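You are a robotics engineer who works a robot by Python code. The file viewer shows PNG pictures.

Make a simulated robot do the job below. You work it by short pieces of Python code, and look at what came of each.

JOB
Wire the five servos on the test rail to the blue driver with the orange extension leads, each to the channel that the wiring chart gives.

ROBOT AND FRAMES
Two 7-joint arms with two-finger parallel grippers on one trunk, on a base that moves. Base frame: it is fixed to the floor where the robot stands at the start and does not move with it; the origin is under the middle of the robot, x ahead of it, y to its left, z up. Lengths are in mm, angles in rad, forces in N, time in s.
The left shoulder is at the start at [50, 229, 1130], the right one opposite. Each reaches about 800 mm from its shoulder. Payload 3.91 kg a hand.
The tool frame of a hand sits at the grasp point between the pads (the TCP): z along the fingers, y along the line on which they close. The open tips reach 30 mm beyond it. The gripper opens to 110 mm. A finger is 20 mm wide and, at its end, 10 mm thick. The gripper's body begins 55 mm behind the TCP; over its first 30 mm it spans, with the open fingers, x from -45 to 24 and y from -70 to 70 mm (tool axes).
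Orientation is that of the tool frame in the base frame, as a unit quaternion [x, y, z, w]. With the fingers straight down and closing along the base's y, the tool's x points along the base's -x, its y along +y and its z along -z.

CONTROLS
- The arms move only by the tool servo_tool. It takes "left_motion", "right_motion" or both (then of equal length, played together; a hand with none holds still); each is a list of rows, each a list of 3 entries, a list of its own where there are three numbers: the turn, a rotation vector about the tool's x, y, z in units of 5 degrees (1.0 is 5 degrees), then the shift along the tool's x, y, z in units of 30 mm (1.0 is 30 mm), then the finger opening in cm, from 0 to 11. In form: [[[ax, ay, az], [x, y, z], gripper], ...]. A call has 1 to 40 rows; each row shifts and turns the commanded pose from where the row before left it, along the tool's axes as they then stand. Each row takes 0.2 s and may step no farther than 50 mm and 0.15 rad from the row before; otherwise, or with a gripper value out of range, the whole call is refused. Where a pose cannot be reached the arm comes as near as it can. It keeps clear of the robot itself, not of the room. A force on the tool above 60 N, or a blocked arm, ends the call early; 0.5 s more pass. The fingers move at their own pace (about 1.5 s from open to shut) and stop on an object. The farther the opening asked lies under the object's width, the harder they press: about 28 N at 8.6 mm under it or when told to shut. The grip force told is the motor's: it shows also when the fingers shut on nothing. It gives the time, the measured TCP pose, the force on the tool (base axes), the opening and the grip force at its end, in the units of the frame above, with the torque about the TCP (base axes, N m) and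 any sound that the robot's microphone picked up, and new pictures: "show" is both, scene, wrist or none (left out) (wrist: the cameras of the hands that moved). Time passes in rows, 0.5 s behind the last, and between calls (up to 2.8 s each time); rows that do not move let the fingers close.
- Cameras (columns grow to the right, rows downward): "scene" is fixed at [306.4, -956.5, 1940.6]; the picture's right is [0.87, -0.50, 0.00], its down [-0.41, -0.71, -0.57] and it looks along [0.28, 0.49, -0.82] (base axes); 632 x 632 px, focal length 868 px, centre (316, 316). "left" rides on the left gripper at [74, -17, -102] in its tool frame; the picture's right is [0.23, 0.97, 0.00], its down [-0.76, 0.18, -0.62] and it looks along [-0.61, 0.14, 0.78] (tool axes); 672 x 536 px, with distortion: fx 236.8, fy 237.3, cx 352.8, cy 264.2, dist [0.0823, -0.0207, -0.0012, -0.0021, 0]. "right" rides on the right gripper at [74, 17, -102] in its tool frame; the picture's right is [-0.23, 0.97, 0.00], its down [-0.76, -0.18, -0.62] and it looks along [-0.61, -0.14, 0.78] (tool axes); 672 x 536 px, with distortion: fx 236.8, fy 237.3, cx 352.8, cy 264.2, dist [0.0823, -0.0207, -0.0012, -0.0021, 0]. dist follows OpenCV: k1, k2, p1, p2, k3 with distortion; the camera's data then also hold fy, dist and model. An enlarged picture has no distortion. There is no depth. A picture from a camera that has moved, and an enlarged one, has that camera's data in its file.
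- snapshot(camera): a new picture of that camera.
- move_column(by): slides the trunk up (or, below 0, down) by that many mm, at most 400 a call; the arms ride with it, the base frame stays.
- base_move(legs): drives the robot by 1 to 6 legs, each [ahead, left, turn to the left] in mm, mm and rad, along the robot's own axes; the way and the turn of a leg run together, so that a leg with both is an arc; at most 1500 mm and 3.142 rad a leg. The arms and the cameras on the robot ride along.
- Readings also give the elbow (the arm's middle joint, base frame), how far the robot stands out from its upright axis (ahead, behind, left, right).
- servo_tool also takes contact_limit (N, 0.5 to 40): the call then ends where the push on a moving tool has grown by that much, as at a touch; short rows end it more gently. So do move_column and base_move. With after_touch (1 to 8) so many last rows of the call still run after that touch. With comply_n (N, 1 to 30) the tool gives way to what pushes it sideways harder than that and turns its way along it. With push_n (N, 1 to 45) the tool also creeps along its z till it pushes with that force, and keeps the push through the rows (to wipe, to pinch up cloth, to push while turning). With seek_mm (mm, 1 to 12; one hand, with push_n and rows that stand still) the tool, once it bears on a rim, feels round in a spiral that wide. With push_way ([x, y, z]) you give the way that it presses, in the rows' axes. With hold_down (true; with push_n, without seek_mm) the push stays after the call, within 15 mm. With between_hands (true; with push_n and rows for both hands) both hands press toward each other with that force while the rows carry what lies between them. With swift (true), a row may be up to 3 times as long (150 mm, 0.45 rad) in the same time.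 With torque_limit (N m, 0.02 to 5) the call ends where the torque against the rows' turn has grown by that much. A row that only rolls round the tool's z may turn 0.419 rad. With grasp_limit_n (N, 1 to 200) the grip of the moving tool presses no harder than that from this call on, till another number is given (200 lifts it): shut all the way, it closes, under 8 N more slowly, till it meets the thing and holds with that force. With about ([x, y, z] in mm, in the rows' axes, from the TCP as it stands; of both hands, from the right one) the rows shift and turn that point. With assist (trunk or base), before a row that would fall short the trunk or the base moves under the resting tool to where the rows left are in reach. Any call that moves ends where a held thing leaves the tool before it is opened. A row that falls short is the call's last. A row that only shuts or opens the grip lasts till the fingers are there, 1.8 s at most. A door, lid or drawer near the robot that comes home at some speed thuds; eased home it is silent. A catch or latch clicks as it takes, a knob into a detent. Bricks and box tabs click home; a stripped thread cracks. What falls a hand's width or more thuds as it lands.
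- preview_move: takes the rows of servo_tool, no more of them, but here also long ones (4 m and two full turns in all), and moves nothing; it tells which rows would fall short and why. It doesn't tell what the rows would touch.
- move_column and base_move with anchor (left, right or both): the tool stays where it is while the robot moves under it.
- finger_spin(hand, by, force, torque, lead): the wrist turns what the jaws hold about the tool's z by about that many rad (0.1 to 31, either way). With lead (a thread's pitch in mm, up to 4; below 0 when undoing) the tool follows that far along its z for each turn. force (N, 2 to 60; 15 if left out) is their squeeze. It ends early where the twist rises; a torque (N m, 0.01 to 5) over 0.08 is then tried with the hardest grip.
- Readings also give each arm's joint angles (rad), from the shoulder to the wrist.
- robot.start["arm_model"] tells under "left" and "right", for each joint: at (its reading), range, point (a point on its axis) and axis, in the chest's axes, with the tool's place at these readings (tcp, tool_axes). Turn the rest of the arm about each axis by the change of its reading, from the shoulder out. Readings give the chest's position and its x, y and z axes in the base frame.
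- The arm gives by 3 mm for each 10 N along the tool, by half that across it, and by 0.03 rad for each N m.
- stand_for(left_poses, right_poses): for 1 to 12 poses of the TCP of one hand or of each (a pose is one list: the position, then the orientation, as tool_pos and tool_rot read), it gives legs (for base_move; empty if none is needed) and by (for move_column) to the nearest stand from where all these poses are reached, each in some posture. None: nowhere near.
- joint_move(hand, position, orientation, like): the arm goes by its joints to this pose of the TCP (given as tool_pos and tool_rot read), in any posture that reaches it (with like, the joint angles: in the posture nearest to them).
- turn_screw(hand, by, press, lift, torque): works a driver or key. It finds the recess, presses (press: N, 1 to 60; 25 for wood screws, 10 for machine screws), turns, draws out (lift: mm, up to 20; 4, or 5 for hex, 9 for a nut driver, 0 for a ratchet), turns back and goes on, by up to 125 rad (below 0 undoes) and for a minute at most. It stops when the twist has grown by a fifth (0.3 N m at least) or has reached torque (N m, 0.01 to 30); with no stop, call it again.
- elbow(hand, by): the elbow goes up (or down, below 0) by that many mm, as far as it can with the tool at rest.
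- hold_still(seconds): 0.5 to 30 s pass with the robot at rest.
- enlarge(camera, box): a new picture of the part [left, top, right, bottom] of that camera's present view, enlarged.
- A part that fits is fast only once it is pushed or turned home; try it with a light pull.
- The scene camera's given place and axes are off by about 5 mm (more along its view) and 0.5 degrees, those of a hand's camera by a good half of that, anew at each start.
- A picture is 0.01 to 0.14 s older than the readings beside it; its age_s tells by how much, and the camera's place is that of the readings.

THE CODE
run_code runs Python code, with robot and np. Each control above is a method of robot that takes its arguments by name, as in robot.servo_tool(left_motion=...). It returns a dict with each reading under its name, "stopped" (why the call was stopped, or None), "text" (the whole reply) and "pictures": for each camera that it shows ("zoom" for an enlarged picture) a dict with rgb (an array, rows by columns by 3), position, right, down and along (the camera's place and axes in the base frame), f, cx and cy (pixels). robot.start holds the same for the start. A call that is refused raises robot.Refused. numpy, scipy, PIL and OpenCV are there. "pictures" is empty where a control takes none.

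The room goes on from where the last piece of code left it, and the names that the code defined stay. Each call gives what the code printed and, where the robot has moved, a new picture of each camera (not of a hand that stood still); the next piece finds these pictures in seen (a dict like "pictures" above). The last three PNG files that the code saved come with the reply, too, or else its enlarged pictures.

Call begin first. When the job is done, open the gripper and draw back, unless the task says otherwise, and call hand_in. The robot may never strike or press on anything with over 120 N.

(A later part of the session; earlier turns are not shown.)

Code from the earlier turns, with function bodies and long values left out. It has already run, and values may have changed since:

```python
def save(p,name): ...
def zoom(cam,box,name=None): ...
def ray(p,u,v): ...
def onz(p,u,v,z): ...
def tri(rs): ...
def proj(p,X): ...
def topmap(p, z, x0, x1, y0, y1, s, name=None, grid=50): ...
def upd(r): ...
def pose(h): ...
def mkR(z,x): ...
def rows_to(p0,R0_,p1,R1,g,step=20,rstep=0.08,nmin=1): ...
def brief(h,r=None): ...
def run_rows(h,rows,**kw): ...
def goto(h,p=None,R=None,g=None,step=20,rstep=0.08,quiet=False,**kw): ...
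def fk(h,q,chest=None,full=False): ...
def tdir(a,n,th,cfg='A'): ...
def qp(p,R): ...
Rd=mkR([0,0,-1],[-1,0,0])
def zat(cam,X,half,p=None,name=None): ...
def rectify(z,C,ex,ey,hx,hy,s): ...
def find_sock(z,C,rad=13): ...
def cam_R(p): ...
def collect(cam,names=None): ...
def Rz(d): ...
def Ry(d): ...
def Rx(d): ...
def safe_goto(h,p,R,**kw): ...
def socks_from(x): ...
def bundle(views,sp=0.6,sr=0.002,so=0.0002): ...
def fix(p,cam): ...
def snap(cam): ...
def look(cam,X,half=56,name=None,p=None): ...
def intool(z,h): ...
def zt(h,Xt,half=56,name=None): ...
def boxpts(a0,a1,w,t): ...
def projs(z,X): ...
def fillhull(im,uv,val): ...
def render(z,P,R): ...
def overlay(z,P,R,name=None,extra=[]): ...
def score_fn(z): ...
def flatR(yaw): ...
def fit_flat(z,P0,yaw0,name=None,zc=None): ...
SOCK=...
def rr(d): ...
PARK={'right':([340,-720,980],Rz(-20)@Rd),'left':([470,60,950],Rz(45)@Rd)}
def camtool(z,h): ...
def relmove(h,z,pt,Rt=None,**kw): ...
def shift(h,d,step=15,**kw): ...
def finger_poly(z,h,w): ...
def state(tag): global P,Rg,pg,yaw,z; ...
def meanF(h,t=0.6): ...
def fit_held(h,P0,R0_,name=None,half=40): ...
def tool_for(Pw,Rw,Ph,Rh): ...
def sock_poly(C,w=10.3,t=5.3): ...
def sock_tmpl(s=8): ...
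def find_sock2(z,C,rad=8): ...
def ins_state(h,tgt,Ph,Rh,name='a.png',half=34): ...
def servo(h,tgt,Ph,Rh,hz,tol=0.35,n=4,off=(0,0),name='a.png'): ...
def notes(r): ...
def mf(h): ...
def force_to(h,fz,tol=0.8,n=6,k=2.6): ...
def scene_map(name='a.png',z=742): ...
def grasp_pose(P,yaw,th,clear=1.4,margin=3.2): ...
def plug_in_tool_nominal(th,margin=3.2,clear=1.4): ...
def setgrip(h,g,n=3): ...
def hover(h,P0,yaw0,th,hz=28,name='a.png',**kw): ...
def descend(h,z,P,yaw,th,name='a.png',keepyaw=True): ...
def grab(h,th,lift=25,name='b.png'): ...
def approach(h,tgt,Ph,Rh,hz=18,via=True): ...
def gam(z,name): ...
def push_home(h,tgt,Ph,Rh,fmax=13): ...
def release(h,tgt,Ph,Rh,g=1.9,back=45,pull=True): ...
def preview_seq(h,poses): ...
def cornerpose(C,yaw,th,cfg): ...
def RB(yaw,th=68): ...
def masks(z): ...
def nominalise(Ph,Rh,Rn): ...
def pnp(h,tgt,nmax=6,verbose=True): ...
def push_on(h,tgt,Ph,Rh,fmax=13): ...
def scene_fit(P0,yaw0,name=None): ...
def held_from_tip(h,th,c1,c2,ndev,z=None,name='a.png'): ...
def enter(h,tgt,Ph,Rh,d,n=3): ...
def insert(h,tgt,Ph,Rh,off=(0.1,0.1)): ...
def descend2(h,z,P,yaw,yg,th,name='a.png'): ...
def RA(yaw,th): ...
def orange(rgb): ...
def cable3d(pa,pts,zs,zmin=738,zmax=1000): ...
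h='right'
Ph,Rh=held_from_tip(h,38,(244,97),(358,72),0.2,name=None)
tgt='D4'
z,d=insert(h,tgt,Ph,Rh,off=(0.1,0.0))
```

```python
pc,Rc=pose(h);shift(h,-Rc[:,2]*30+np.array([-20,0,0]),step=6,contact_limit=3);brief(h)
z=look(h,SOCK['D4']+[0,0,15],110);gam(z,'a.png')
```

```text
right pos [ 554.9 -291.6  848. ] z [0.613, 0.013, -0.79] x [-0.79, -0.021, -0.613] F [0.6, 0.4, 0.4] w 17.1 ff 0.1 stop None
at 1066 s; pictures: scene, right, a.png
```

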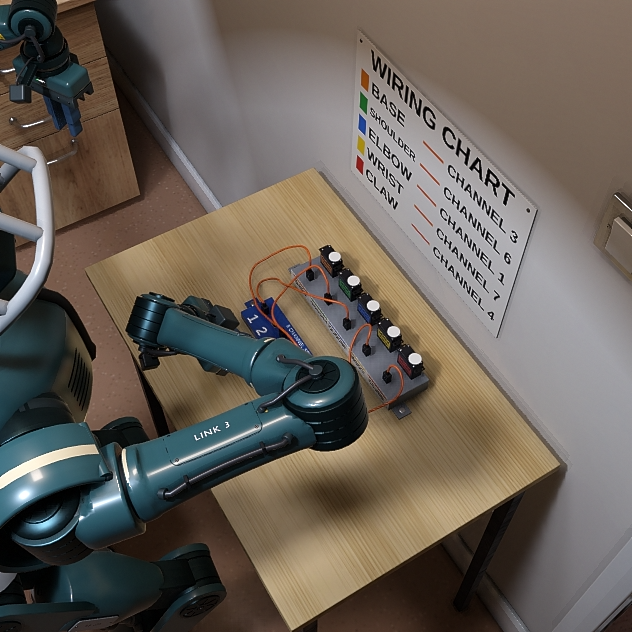

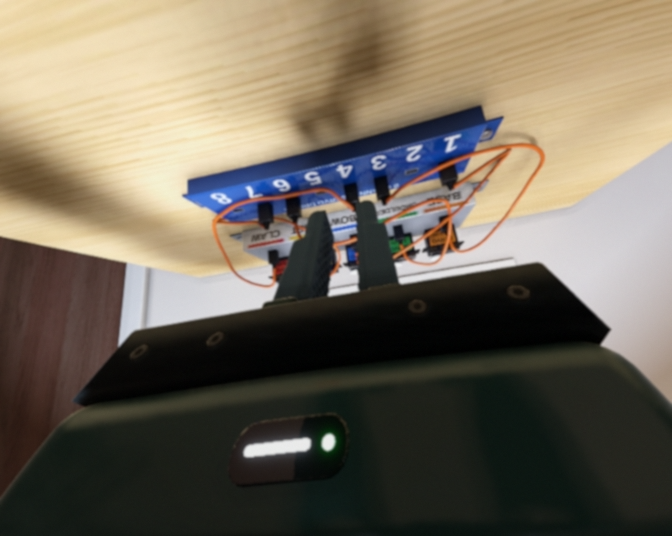

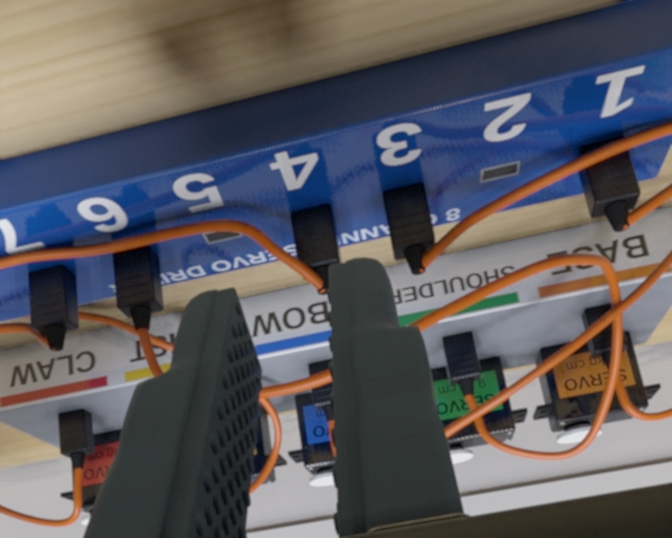

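```python
print(PARK)
shift(h,[-15,0,60],step=8,contact_limit=4);brief(h)
```

```text
{'right': ([400, -730, 980], array([[-0.9,  0.3,  0. ],
       [ 0.3,  0.9,  0. ],
       [ 0. ,  0. , -1. ]])), 'left': ([480, 150, 980], array([[-0.9, -0.5,  0. ],
       [-0.5,  0.9,  0. ],
       [ 0. ,  0. , -1. ]]))}
right pos [ 539.6 -290.9  908.8] z [0.611, 0.013, -0.791] x [-0.791, -0.021, -0.612] F [-0.3, 0.7, 0.6] w 17.1 ff 0.0 stop None
at 1069 s; pictures: scene, right
```

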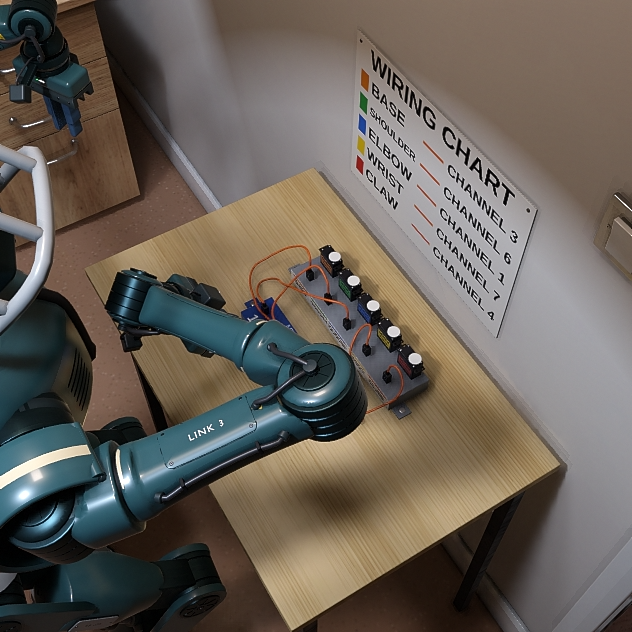

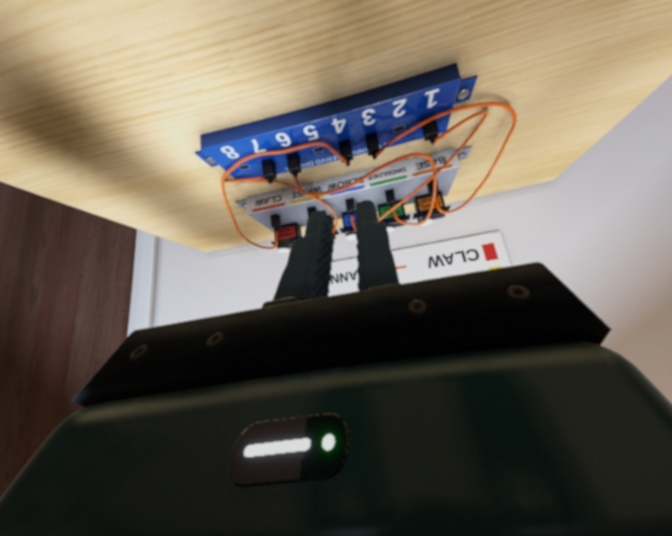

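```python
safe_goto(h,[560,-295,950],Ry(-15)@Rd,contact_limit=5);setgrip(h,11,8);brief(h)
safe_goto(h,[650,-295,950],Ry(-15)@Rd,contact_limit=5);brief(h)
print({k:np.round(v).tolist() for k,v in SOCK.items()})
mid=0.5*(SOCK['D4']+SOCK['R3'])
z=look(h,mid+[0,0,20],170);gam(z,'a.png')
```

```text
right pos [ 557.1 -295.2  949.9] z [0.264, 0.006, -0.965] x [-0.965, -0.001, -0.264] F [0.0, -0.5, 0.1] w 17.1 ff 0.1 stop None
  err [-2.9 -0.2 -0.1] [0.33, -0.29, 0.16] q [1.801, 0.325, -1.546, 2.037, -1.595, 1.592, -1.435]
right pos [ 557.6 -295.4  949.5] z [0.262, 0.003, -0.965] x [-0.965, 0.006, -0.262] F [0.8, 0.9, -0.1] w 110.1 ff 0.0 stop None
right pos [ 650.4 -293.1  950.5] z [0.262, -0.005, -0.965] x [-0.965, -0.009, -0.262] F [0.4, -0.3, 0.0] w 110.1 ff 0.1 stop None
  err [0.4 1.9 0.5] [-0.4, -0.17, 0.41] q [1.768, 0.288, -1.576, 1.705, -1.639, 1.56, -1.735]
right pos [ 650.4 -293.1  950.5] z [0.262, -0.005, -0.965] x [-0.965, -0.009, -0.262] F [0.4, -0.3, 0.0] w 110.1 ff 0.1 stop None
{'D1': [640.0, -202.0, 756.0], 'D2': [641.0, -232.0, 756.0], 'D3': [641.0, -261.0, 756.0], 'D4': [642.0, -290.0, 756.0], 'D5': [643.0, -319.0, 756.0], 'D6': [643.0, -348.0, 756.0], 'D7': [644.0, -377.0, 756.0], 'D8': [645.0, -406.0, 756.0], 'R1': [735.0, -186.0, 768.0], 'R2': [736.0, -244.0, 768.0], 'R3': [738.0, -302.0, 768.0], 'R4': [739.0, -361.0, 768.0], 'R5': [740.0, -419.0, 768.0]}
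at 1078 s; pictures: scene, right, a.png
```

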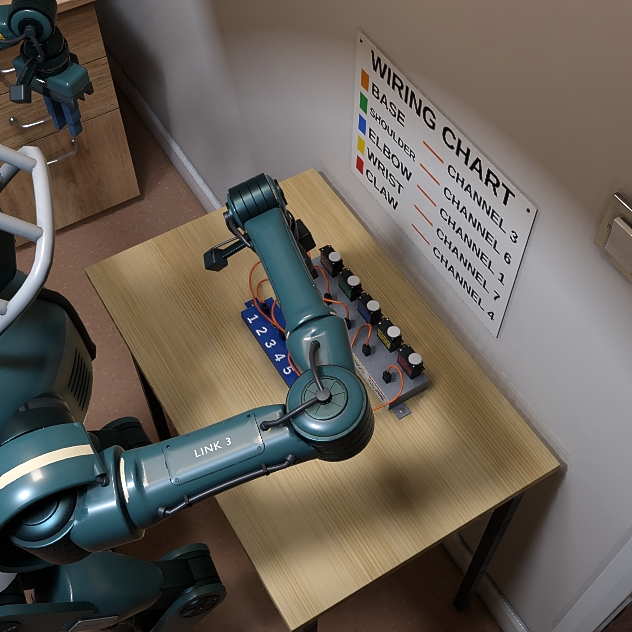

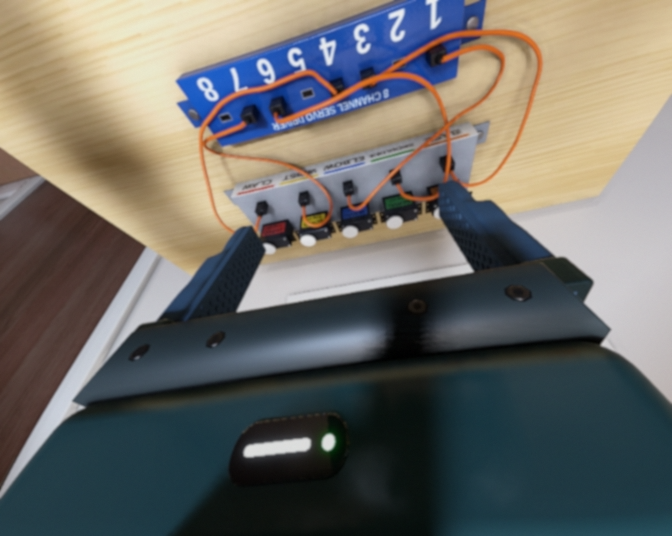

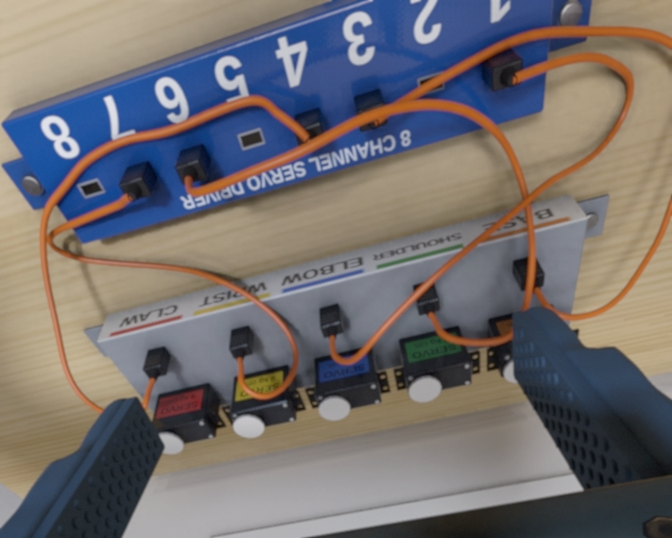

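```python
from PIL import Image, ImageDraw
def montage(keys,name,half=26):
    ims=[]
    for k in keys:
        z=look(h,SOCK[k]+[0,0,8],half)
        im=Image.fromarray((255*(z['rgb']/255.)**0.65).astype(np.uint8)).rotate(180).resize((336,268))
        ImageDraw.Draw(im).text((5,5),k,fill=(255,0,0));ims.append(im)
    W=Image.new('RGB',(336*3,268*2))
    for i,im in enumerate(ims):W.paste(im,(336*(i%3),268*(i//3)))
    W.save(name)
safe_goto(h,[600,-295,950],Ry(-15)@Rd,contact_limit=5)
montage(['R1','R2','R3','R4','R5'],'a.png')
safe_goto(h,[545,-300,915],Ry(-15)@Rd,contact_limit=5)
montage(['D1','D3','D4','D6','D7'],'b.png')
montage(['R1','R2','R3','R4','R5'],'c.png')
```

```text
right pos [ 601.1 -297.9  950.3] z [0.258, -0.003, -0.966] x [-0.966, 0.004, -0.258] F [1.1, -0.5, 0.1] w 110.1 ff 0.1 stop None
  err [ 1.1 -2.9  0.3] [-0.08, 0.07, -0.24] q [1.78, 0.325, -1.557, 1.892, -1.616, 1.587, -1.574]
right pos [ 547.5 -299.4  913.8] z [0.256, -0.004, -0.967] x [-0.967, 0.003, -0.256] F [0.2, 0.3, -0.1] w 110.1 ff 0.1 stop None
  err [ 2.5  0.6 -1.2] [-0.2, 0.18, -0.26] q [1.735, 0.328, -1.599, 2.096, -1.677, 1.567, -1.372]
at 1084 s; pictures: scene, right, a.png, b.png, c.png
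```

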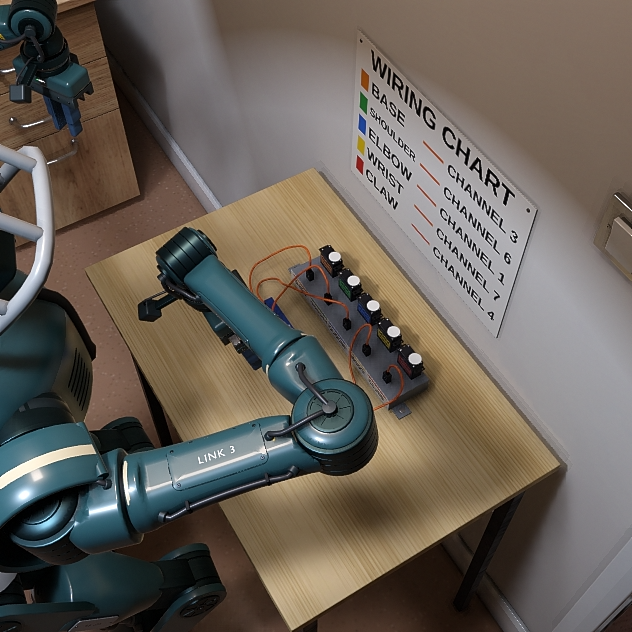

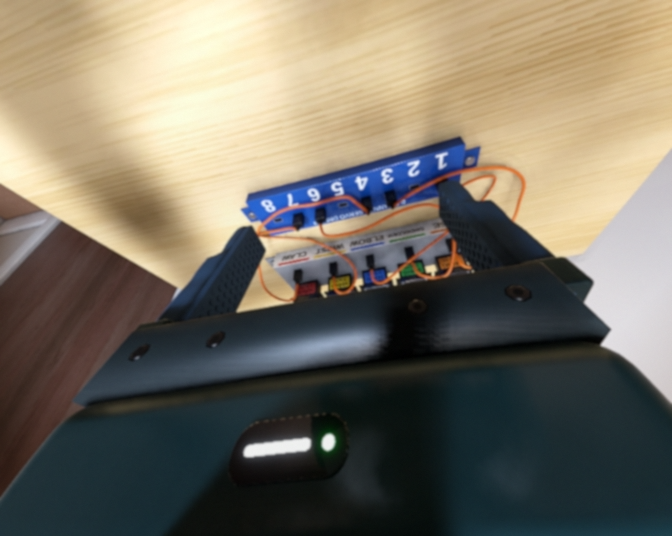

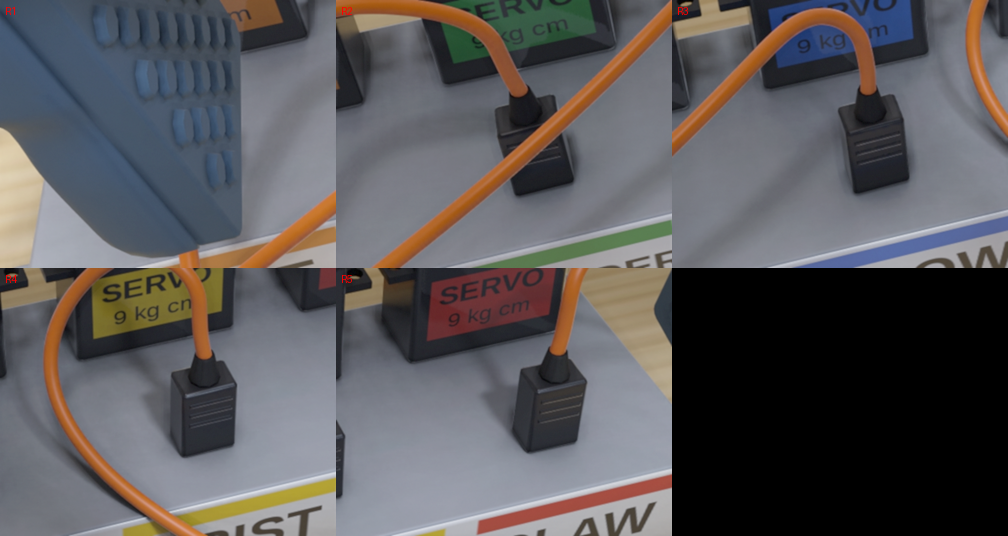

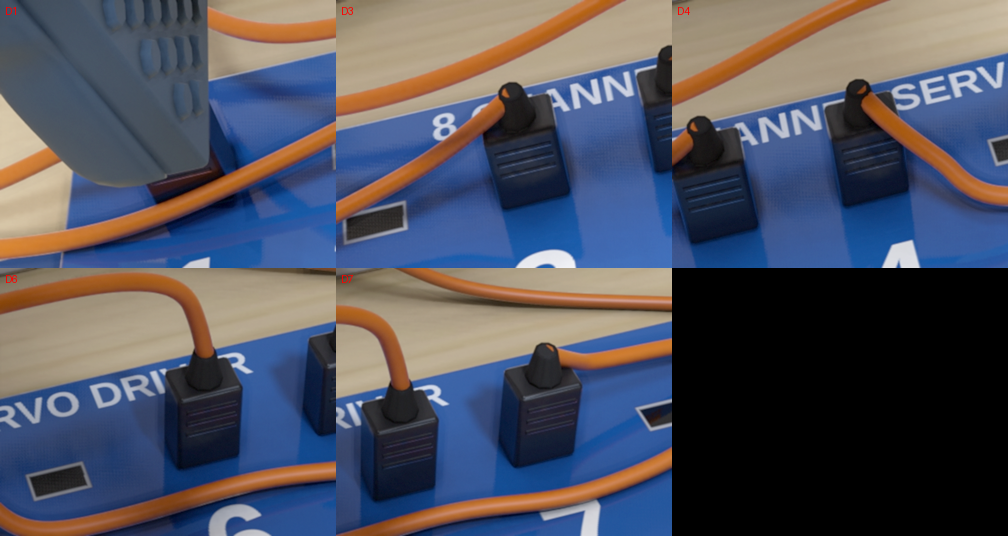

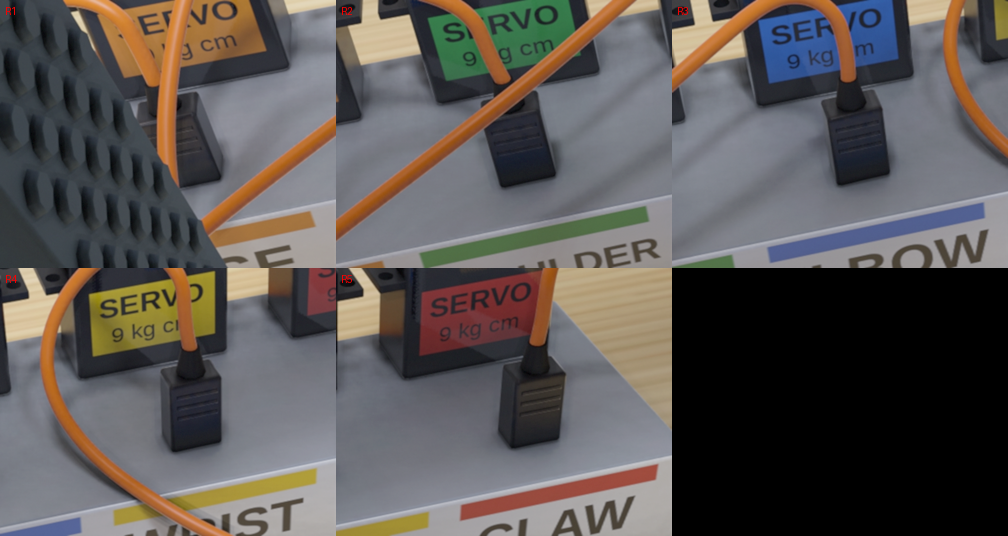

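```python
safe_goto(h,[535,-240,920],Ry(-15)@Rd,contact_limit=5)
montage(['R1','R2','D1','D3','D4'],'a.png')
```

```text
right pos [ 533.6 -240.6  921.4] z [0.26, 0.005, -0.966] x [-0.966, -0.005, -0.26] F [-0.3, -0.3, -0.2] w 110.1 ff 0.1 stop None
  err [-1.4 -0.6  1.4] [0.18, -0.06, 0.37] q [1.744, 0.129, -1.578, 1.976, -1.662, 1.583, -1.302]
at 1086 s; pictures: scene, right, a.png
```

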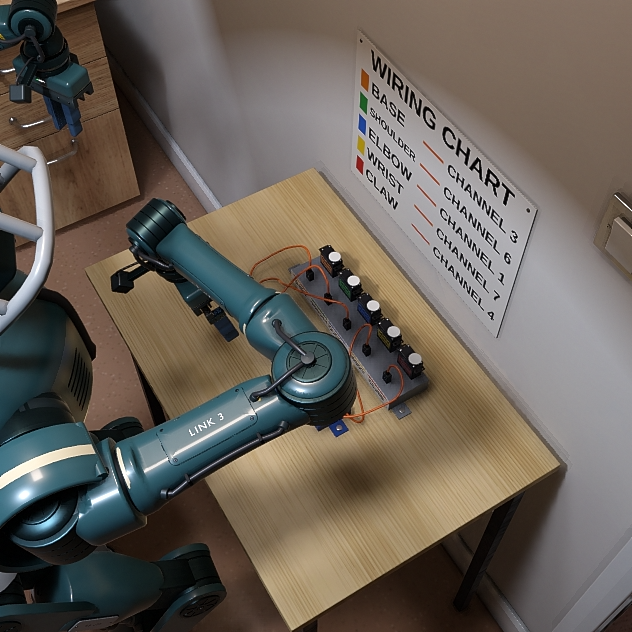

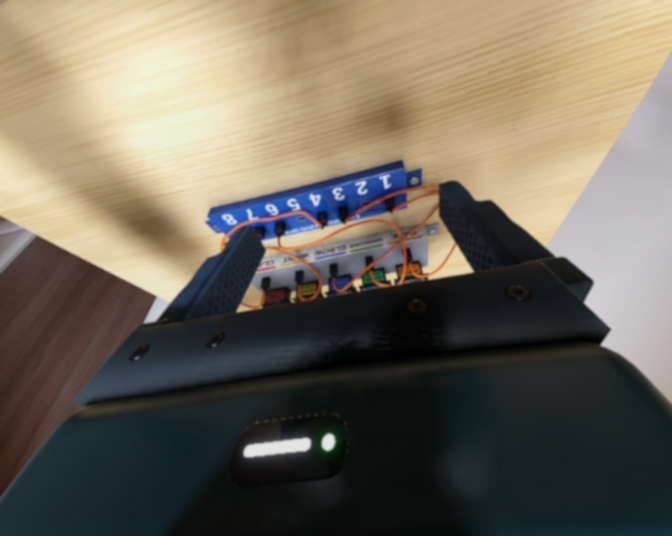

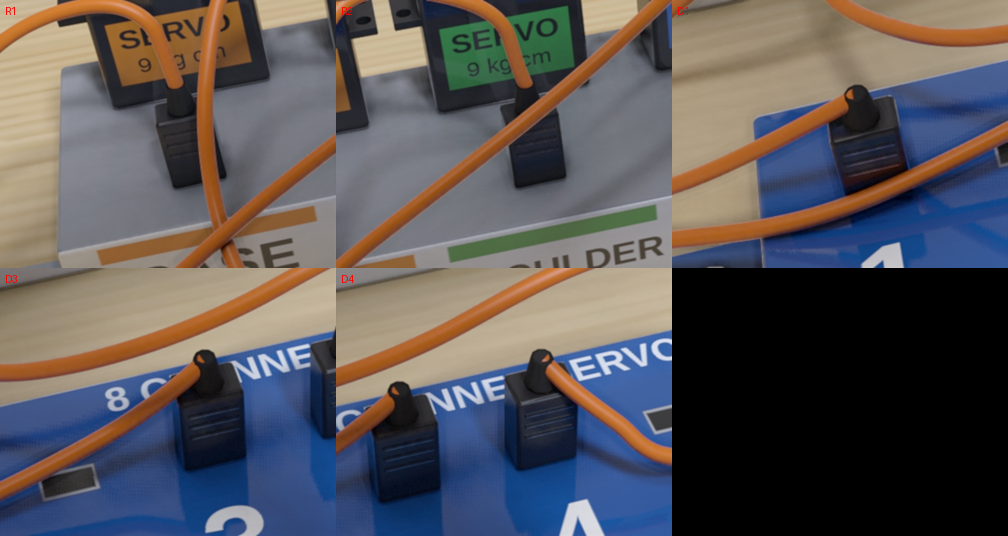

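```python
safe_goto(h,[520,-320,950],Ry(-15)@Rd,contact_limit=6)
safe_goto(h,[480,-500,970],Rd)
safe_goto(h,*PARK['right'])
setgrip('left',11,8);brief('left');brief('right')
robot.hold_still(seconds=3)
zoom('scene',[225,225,455,455],'a.png')
zoom('scene',[290,20,610,340],'b.png')
```

```text
right pos [ 519.1 -319.7  951.1] z [0.26, 0.003, -0.966] x [-0.966, 0.004, -0.26] F [-0.3, -0.3, -0.7] w 110.1 ff 0.0 stop None
  err [-0.9  0.3  1.1] [0.26, -0.06, -0.2] q [1.808, 0.393, -1.517, 2.208, -1.566, 1.616, -1.325]
right pos [ 480.  -502.5  967.5] z [-0.0, 0.004, -1.0] x [-1.0, -0.002, -0.0] F [0.8, 0.4, 0.1] w 110.1 ff 0.1 stop None
  err [ 0.  -2.5 -2.5] [0.23, 0.0, 0.11] q [1.773, 1.1, -1.386, 2.396, -1.234, 1.744, -1.812]
right pos [ 399.4 -725.8  982.3] z [0.001, -0.004, -1.0] x [-0.939, 0.344, -0.003] F [0.2, 0.3, 1.3] w 110.1 ff 0.0 stop None
  err [-0.6  4.2  2.3] [-0.25, -0.07, -0.15] q [1.672, 1.983, -1.22, 2.307, -1.293, 1.922, -2.426]
left pos [479.9 151.8 981.7] z [-0.001, 0.004, -1.0] x [-0.868, -0.497, -0.001] F [0.4, 0.0, -0.4] w 110.0 ff 0.1 stop None
right pos [ 399.5 -723.9  981.7] z [0.001, -0.004, -1.0] x [-0.939, 0.344, -0.003] F [-0.1, 0.7, -0.1] w 110.1 ff 0.1 stop None
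at 1102 s; pictures: scene, right, left, a.png, b.png
```

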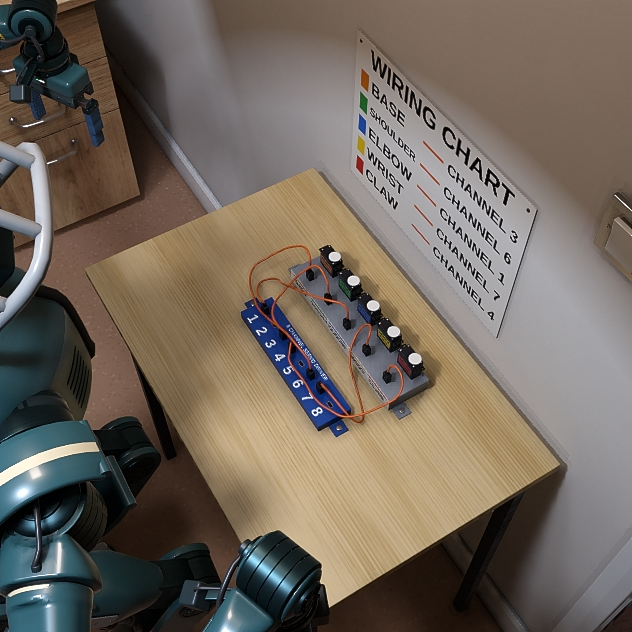

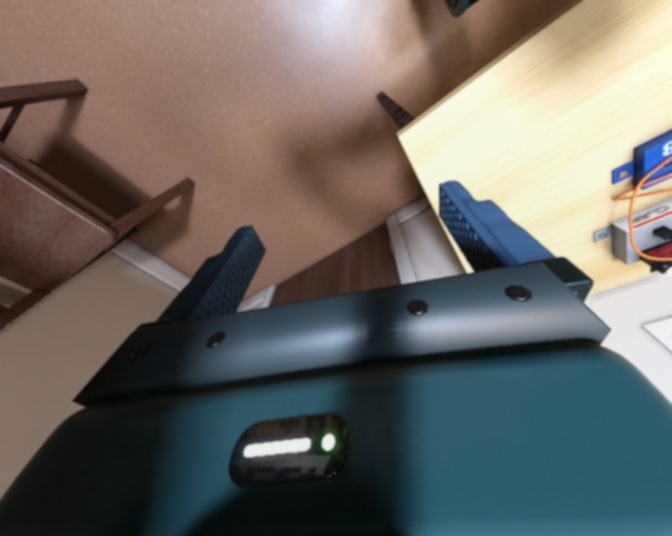

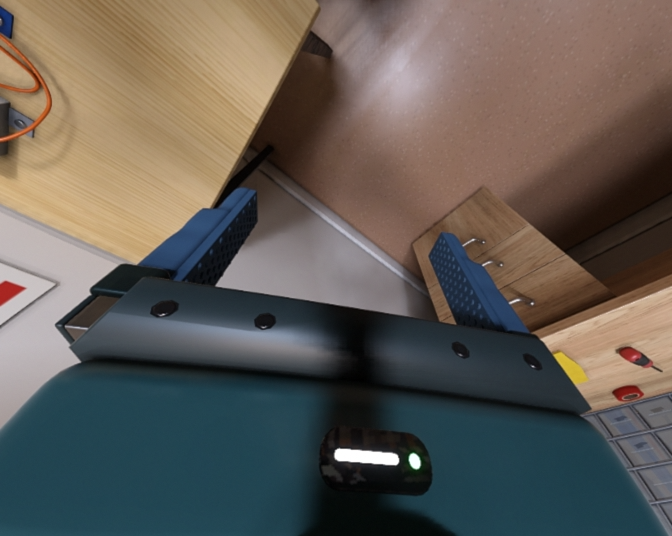

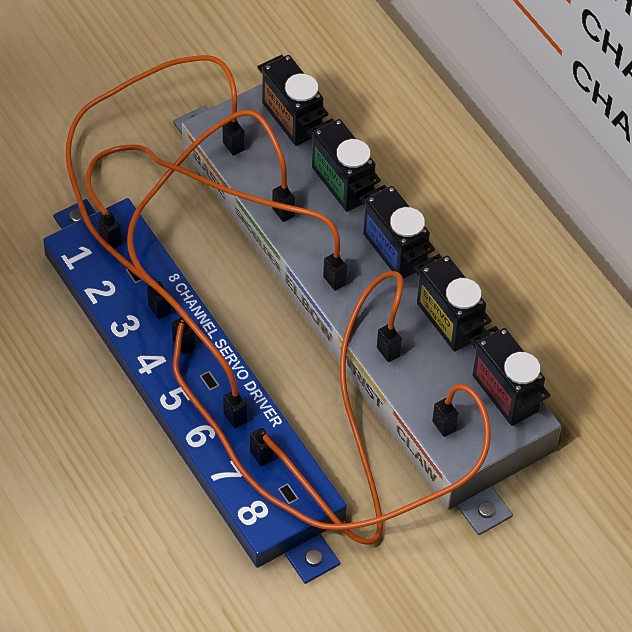

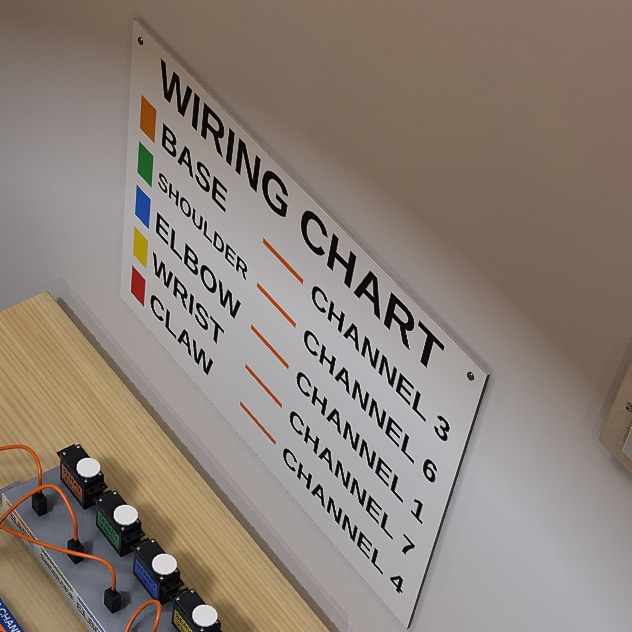

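Request:
hand_in()

```text
Handed in.
```

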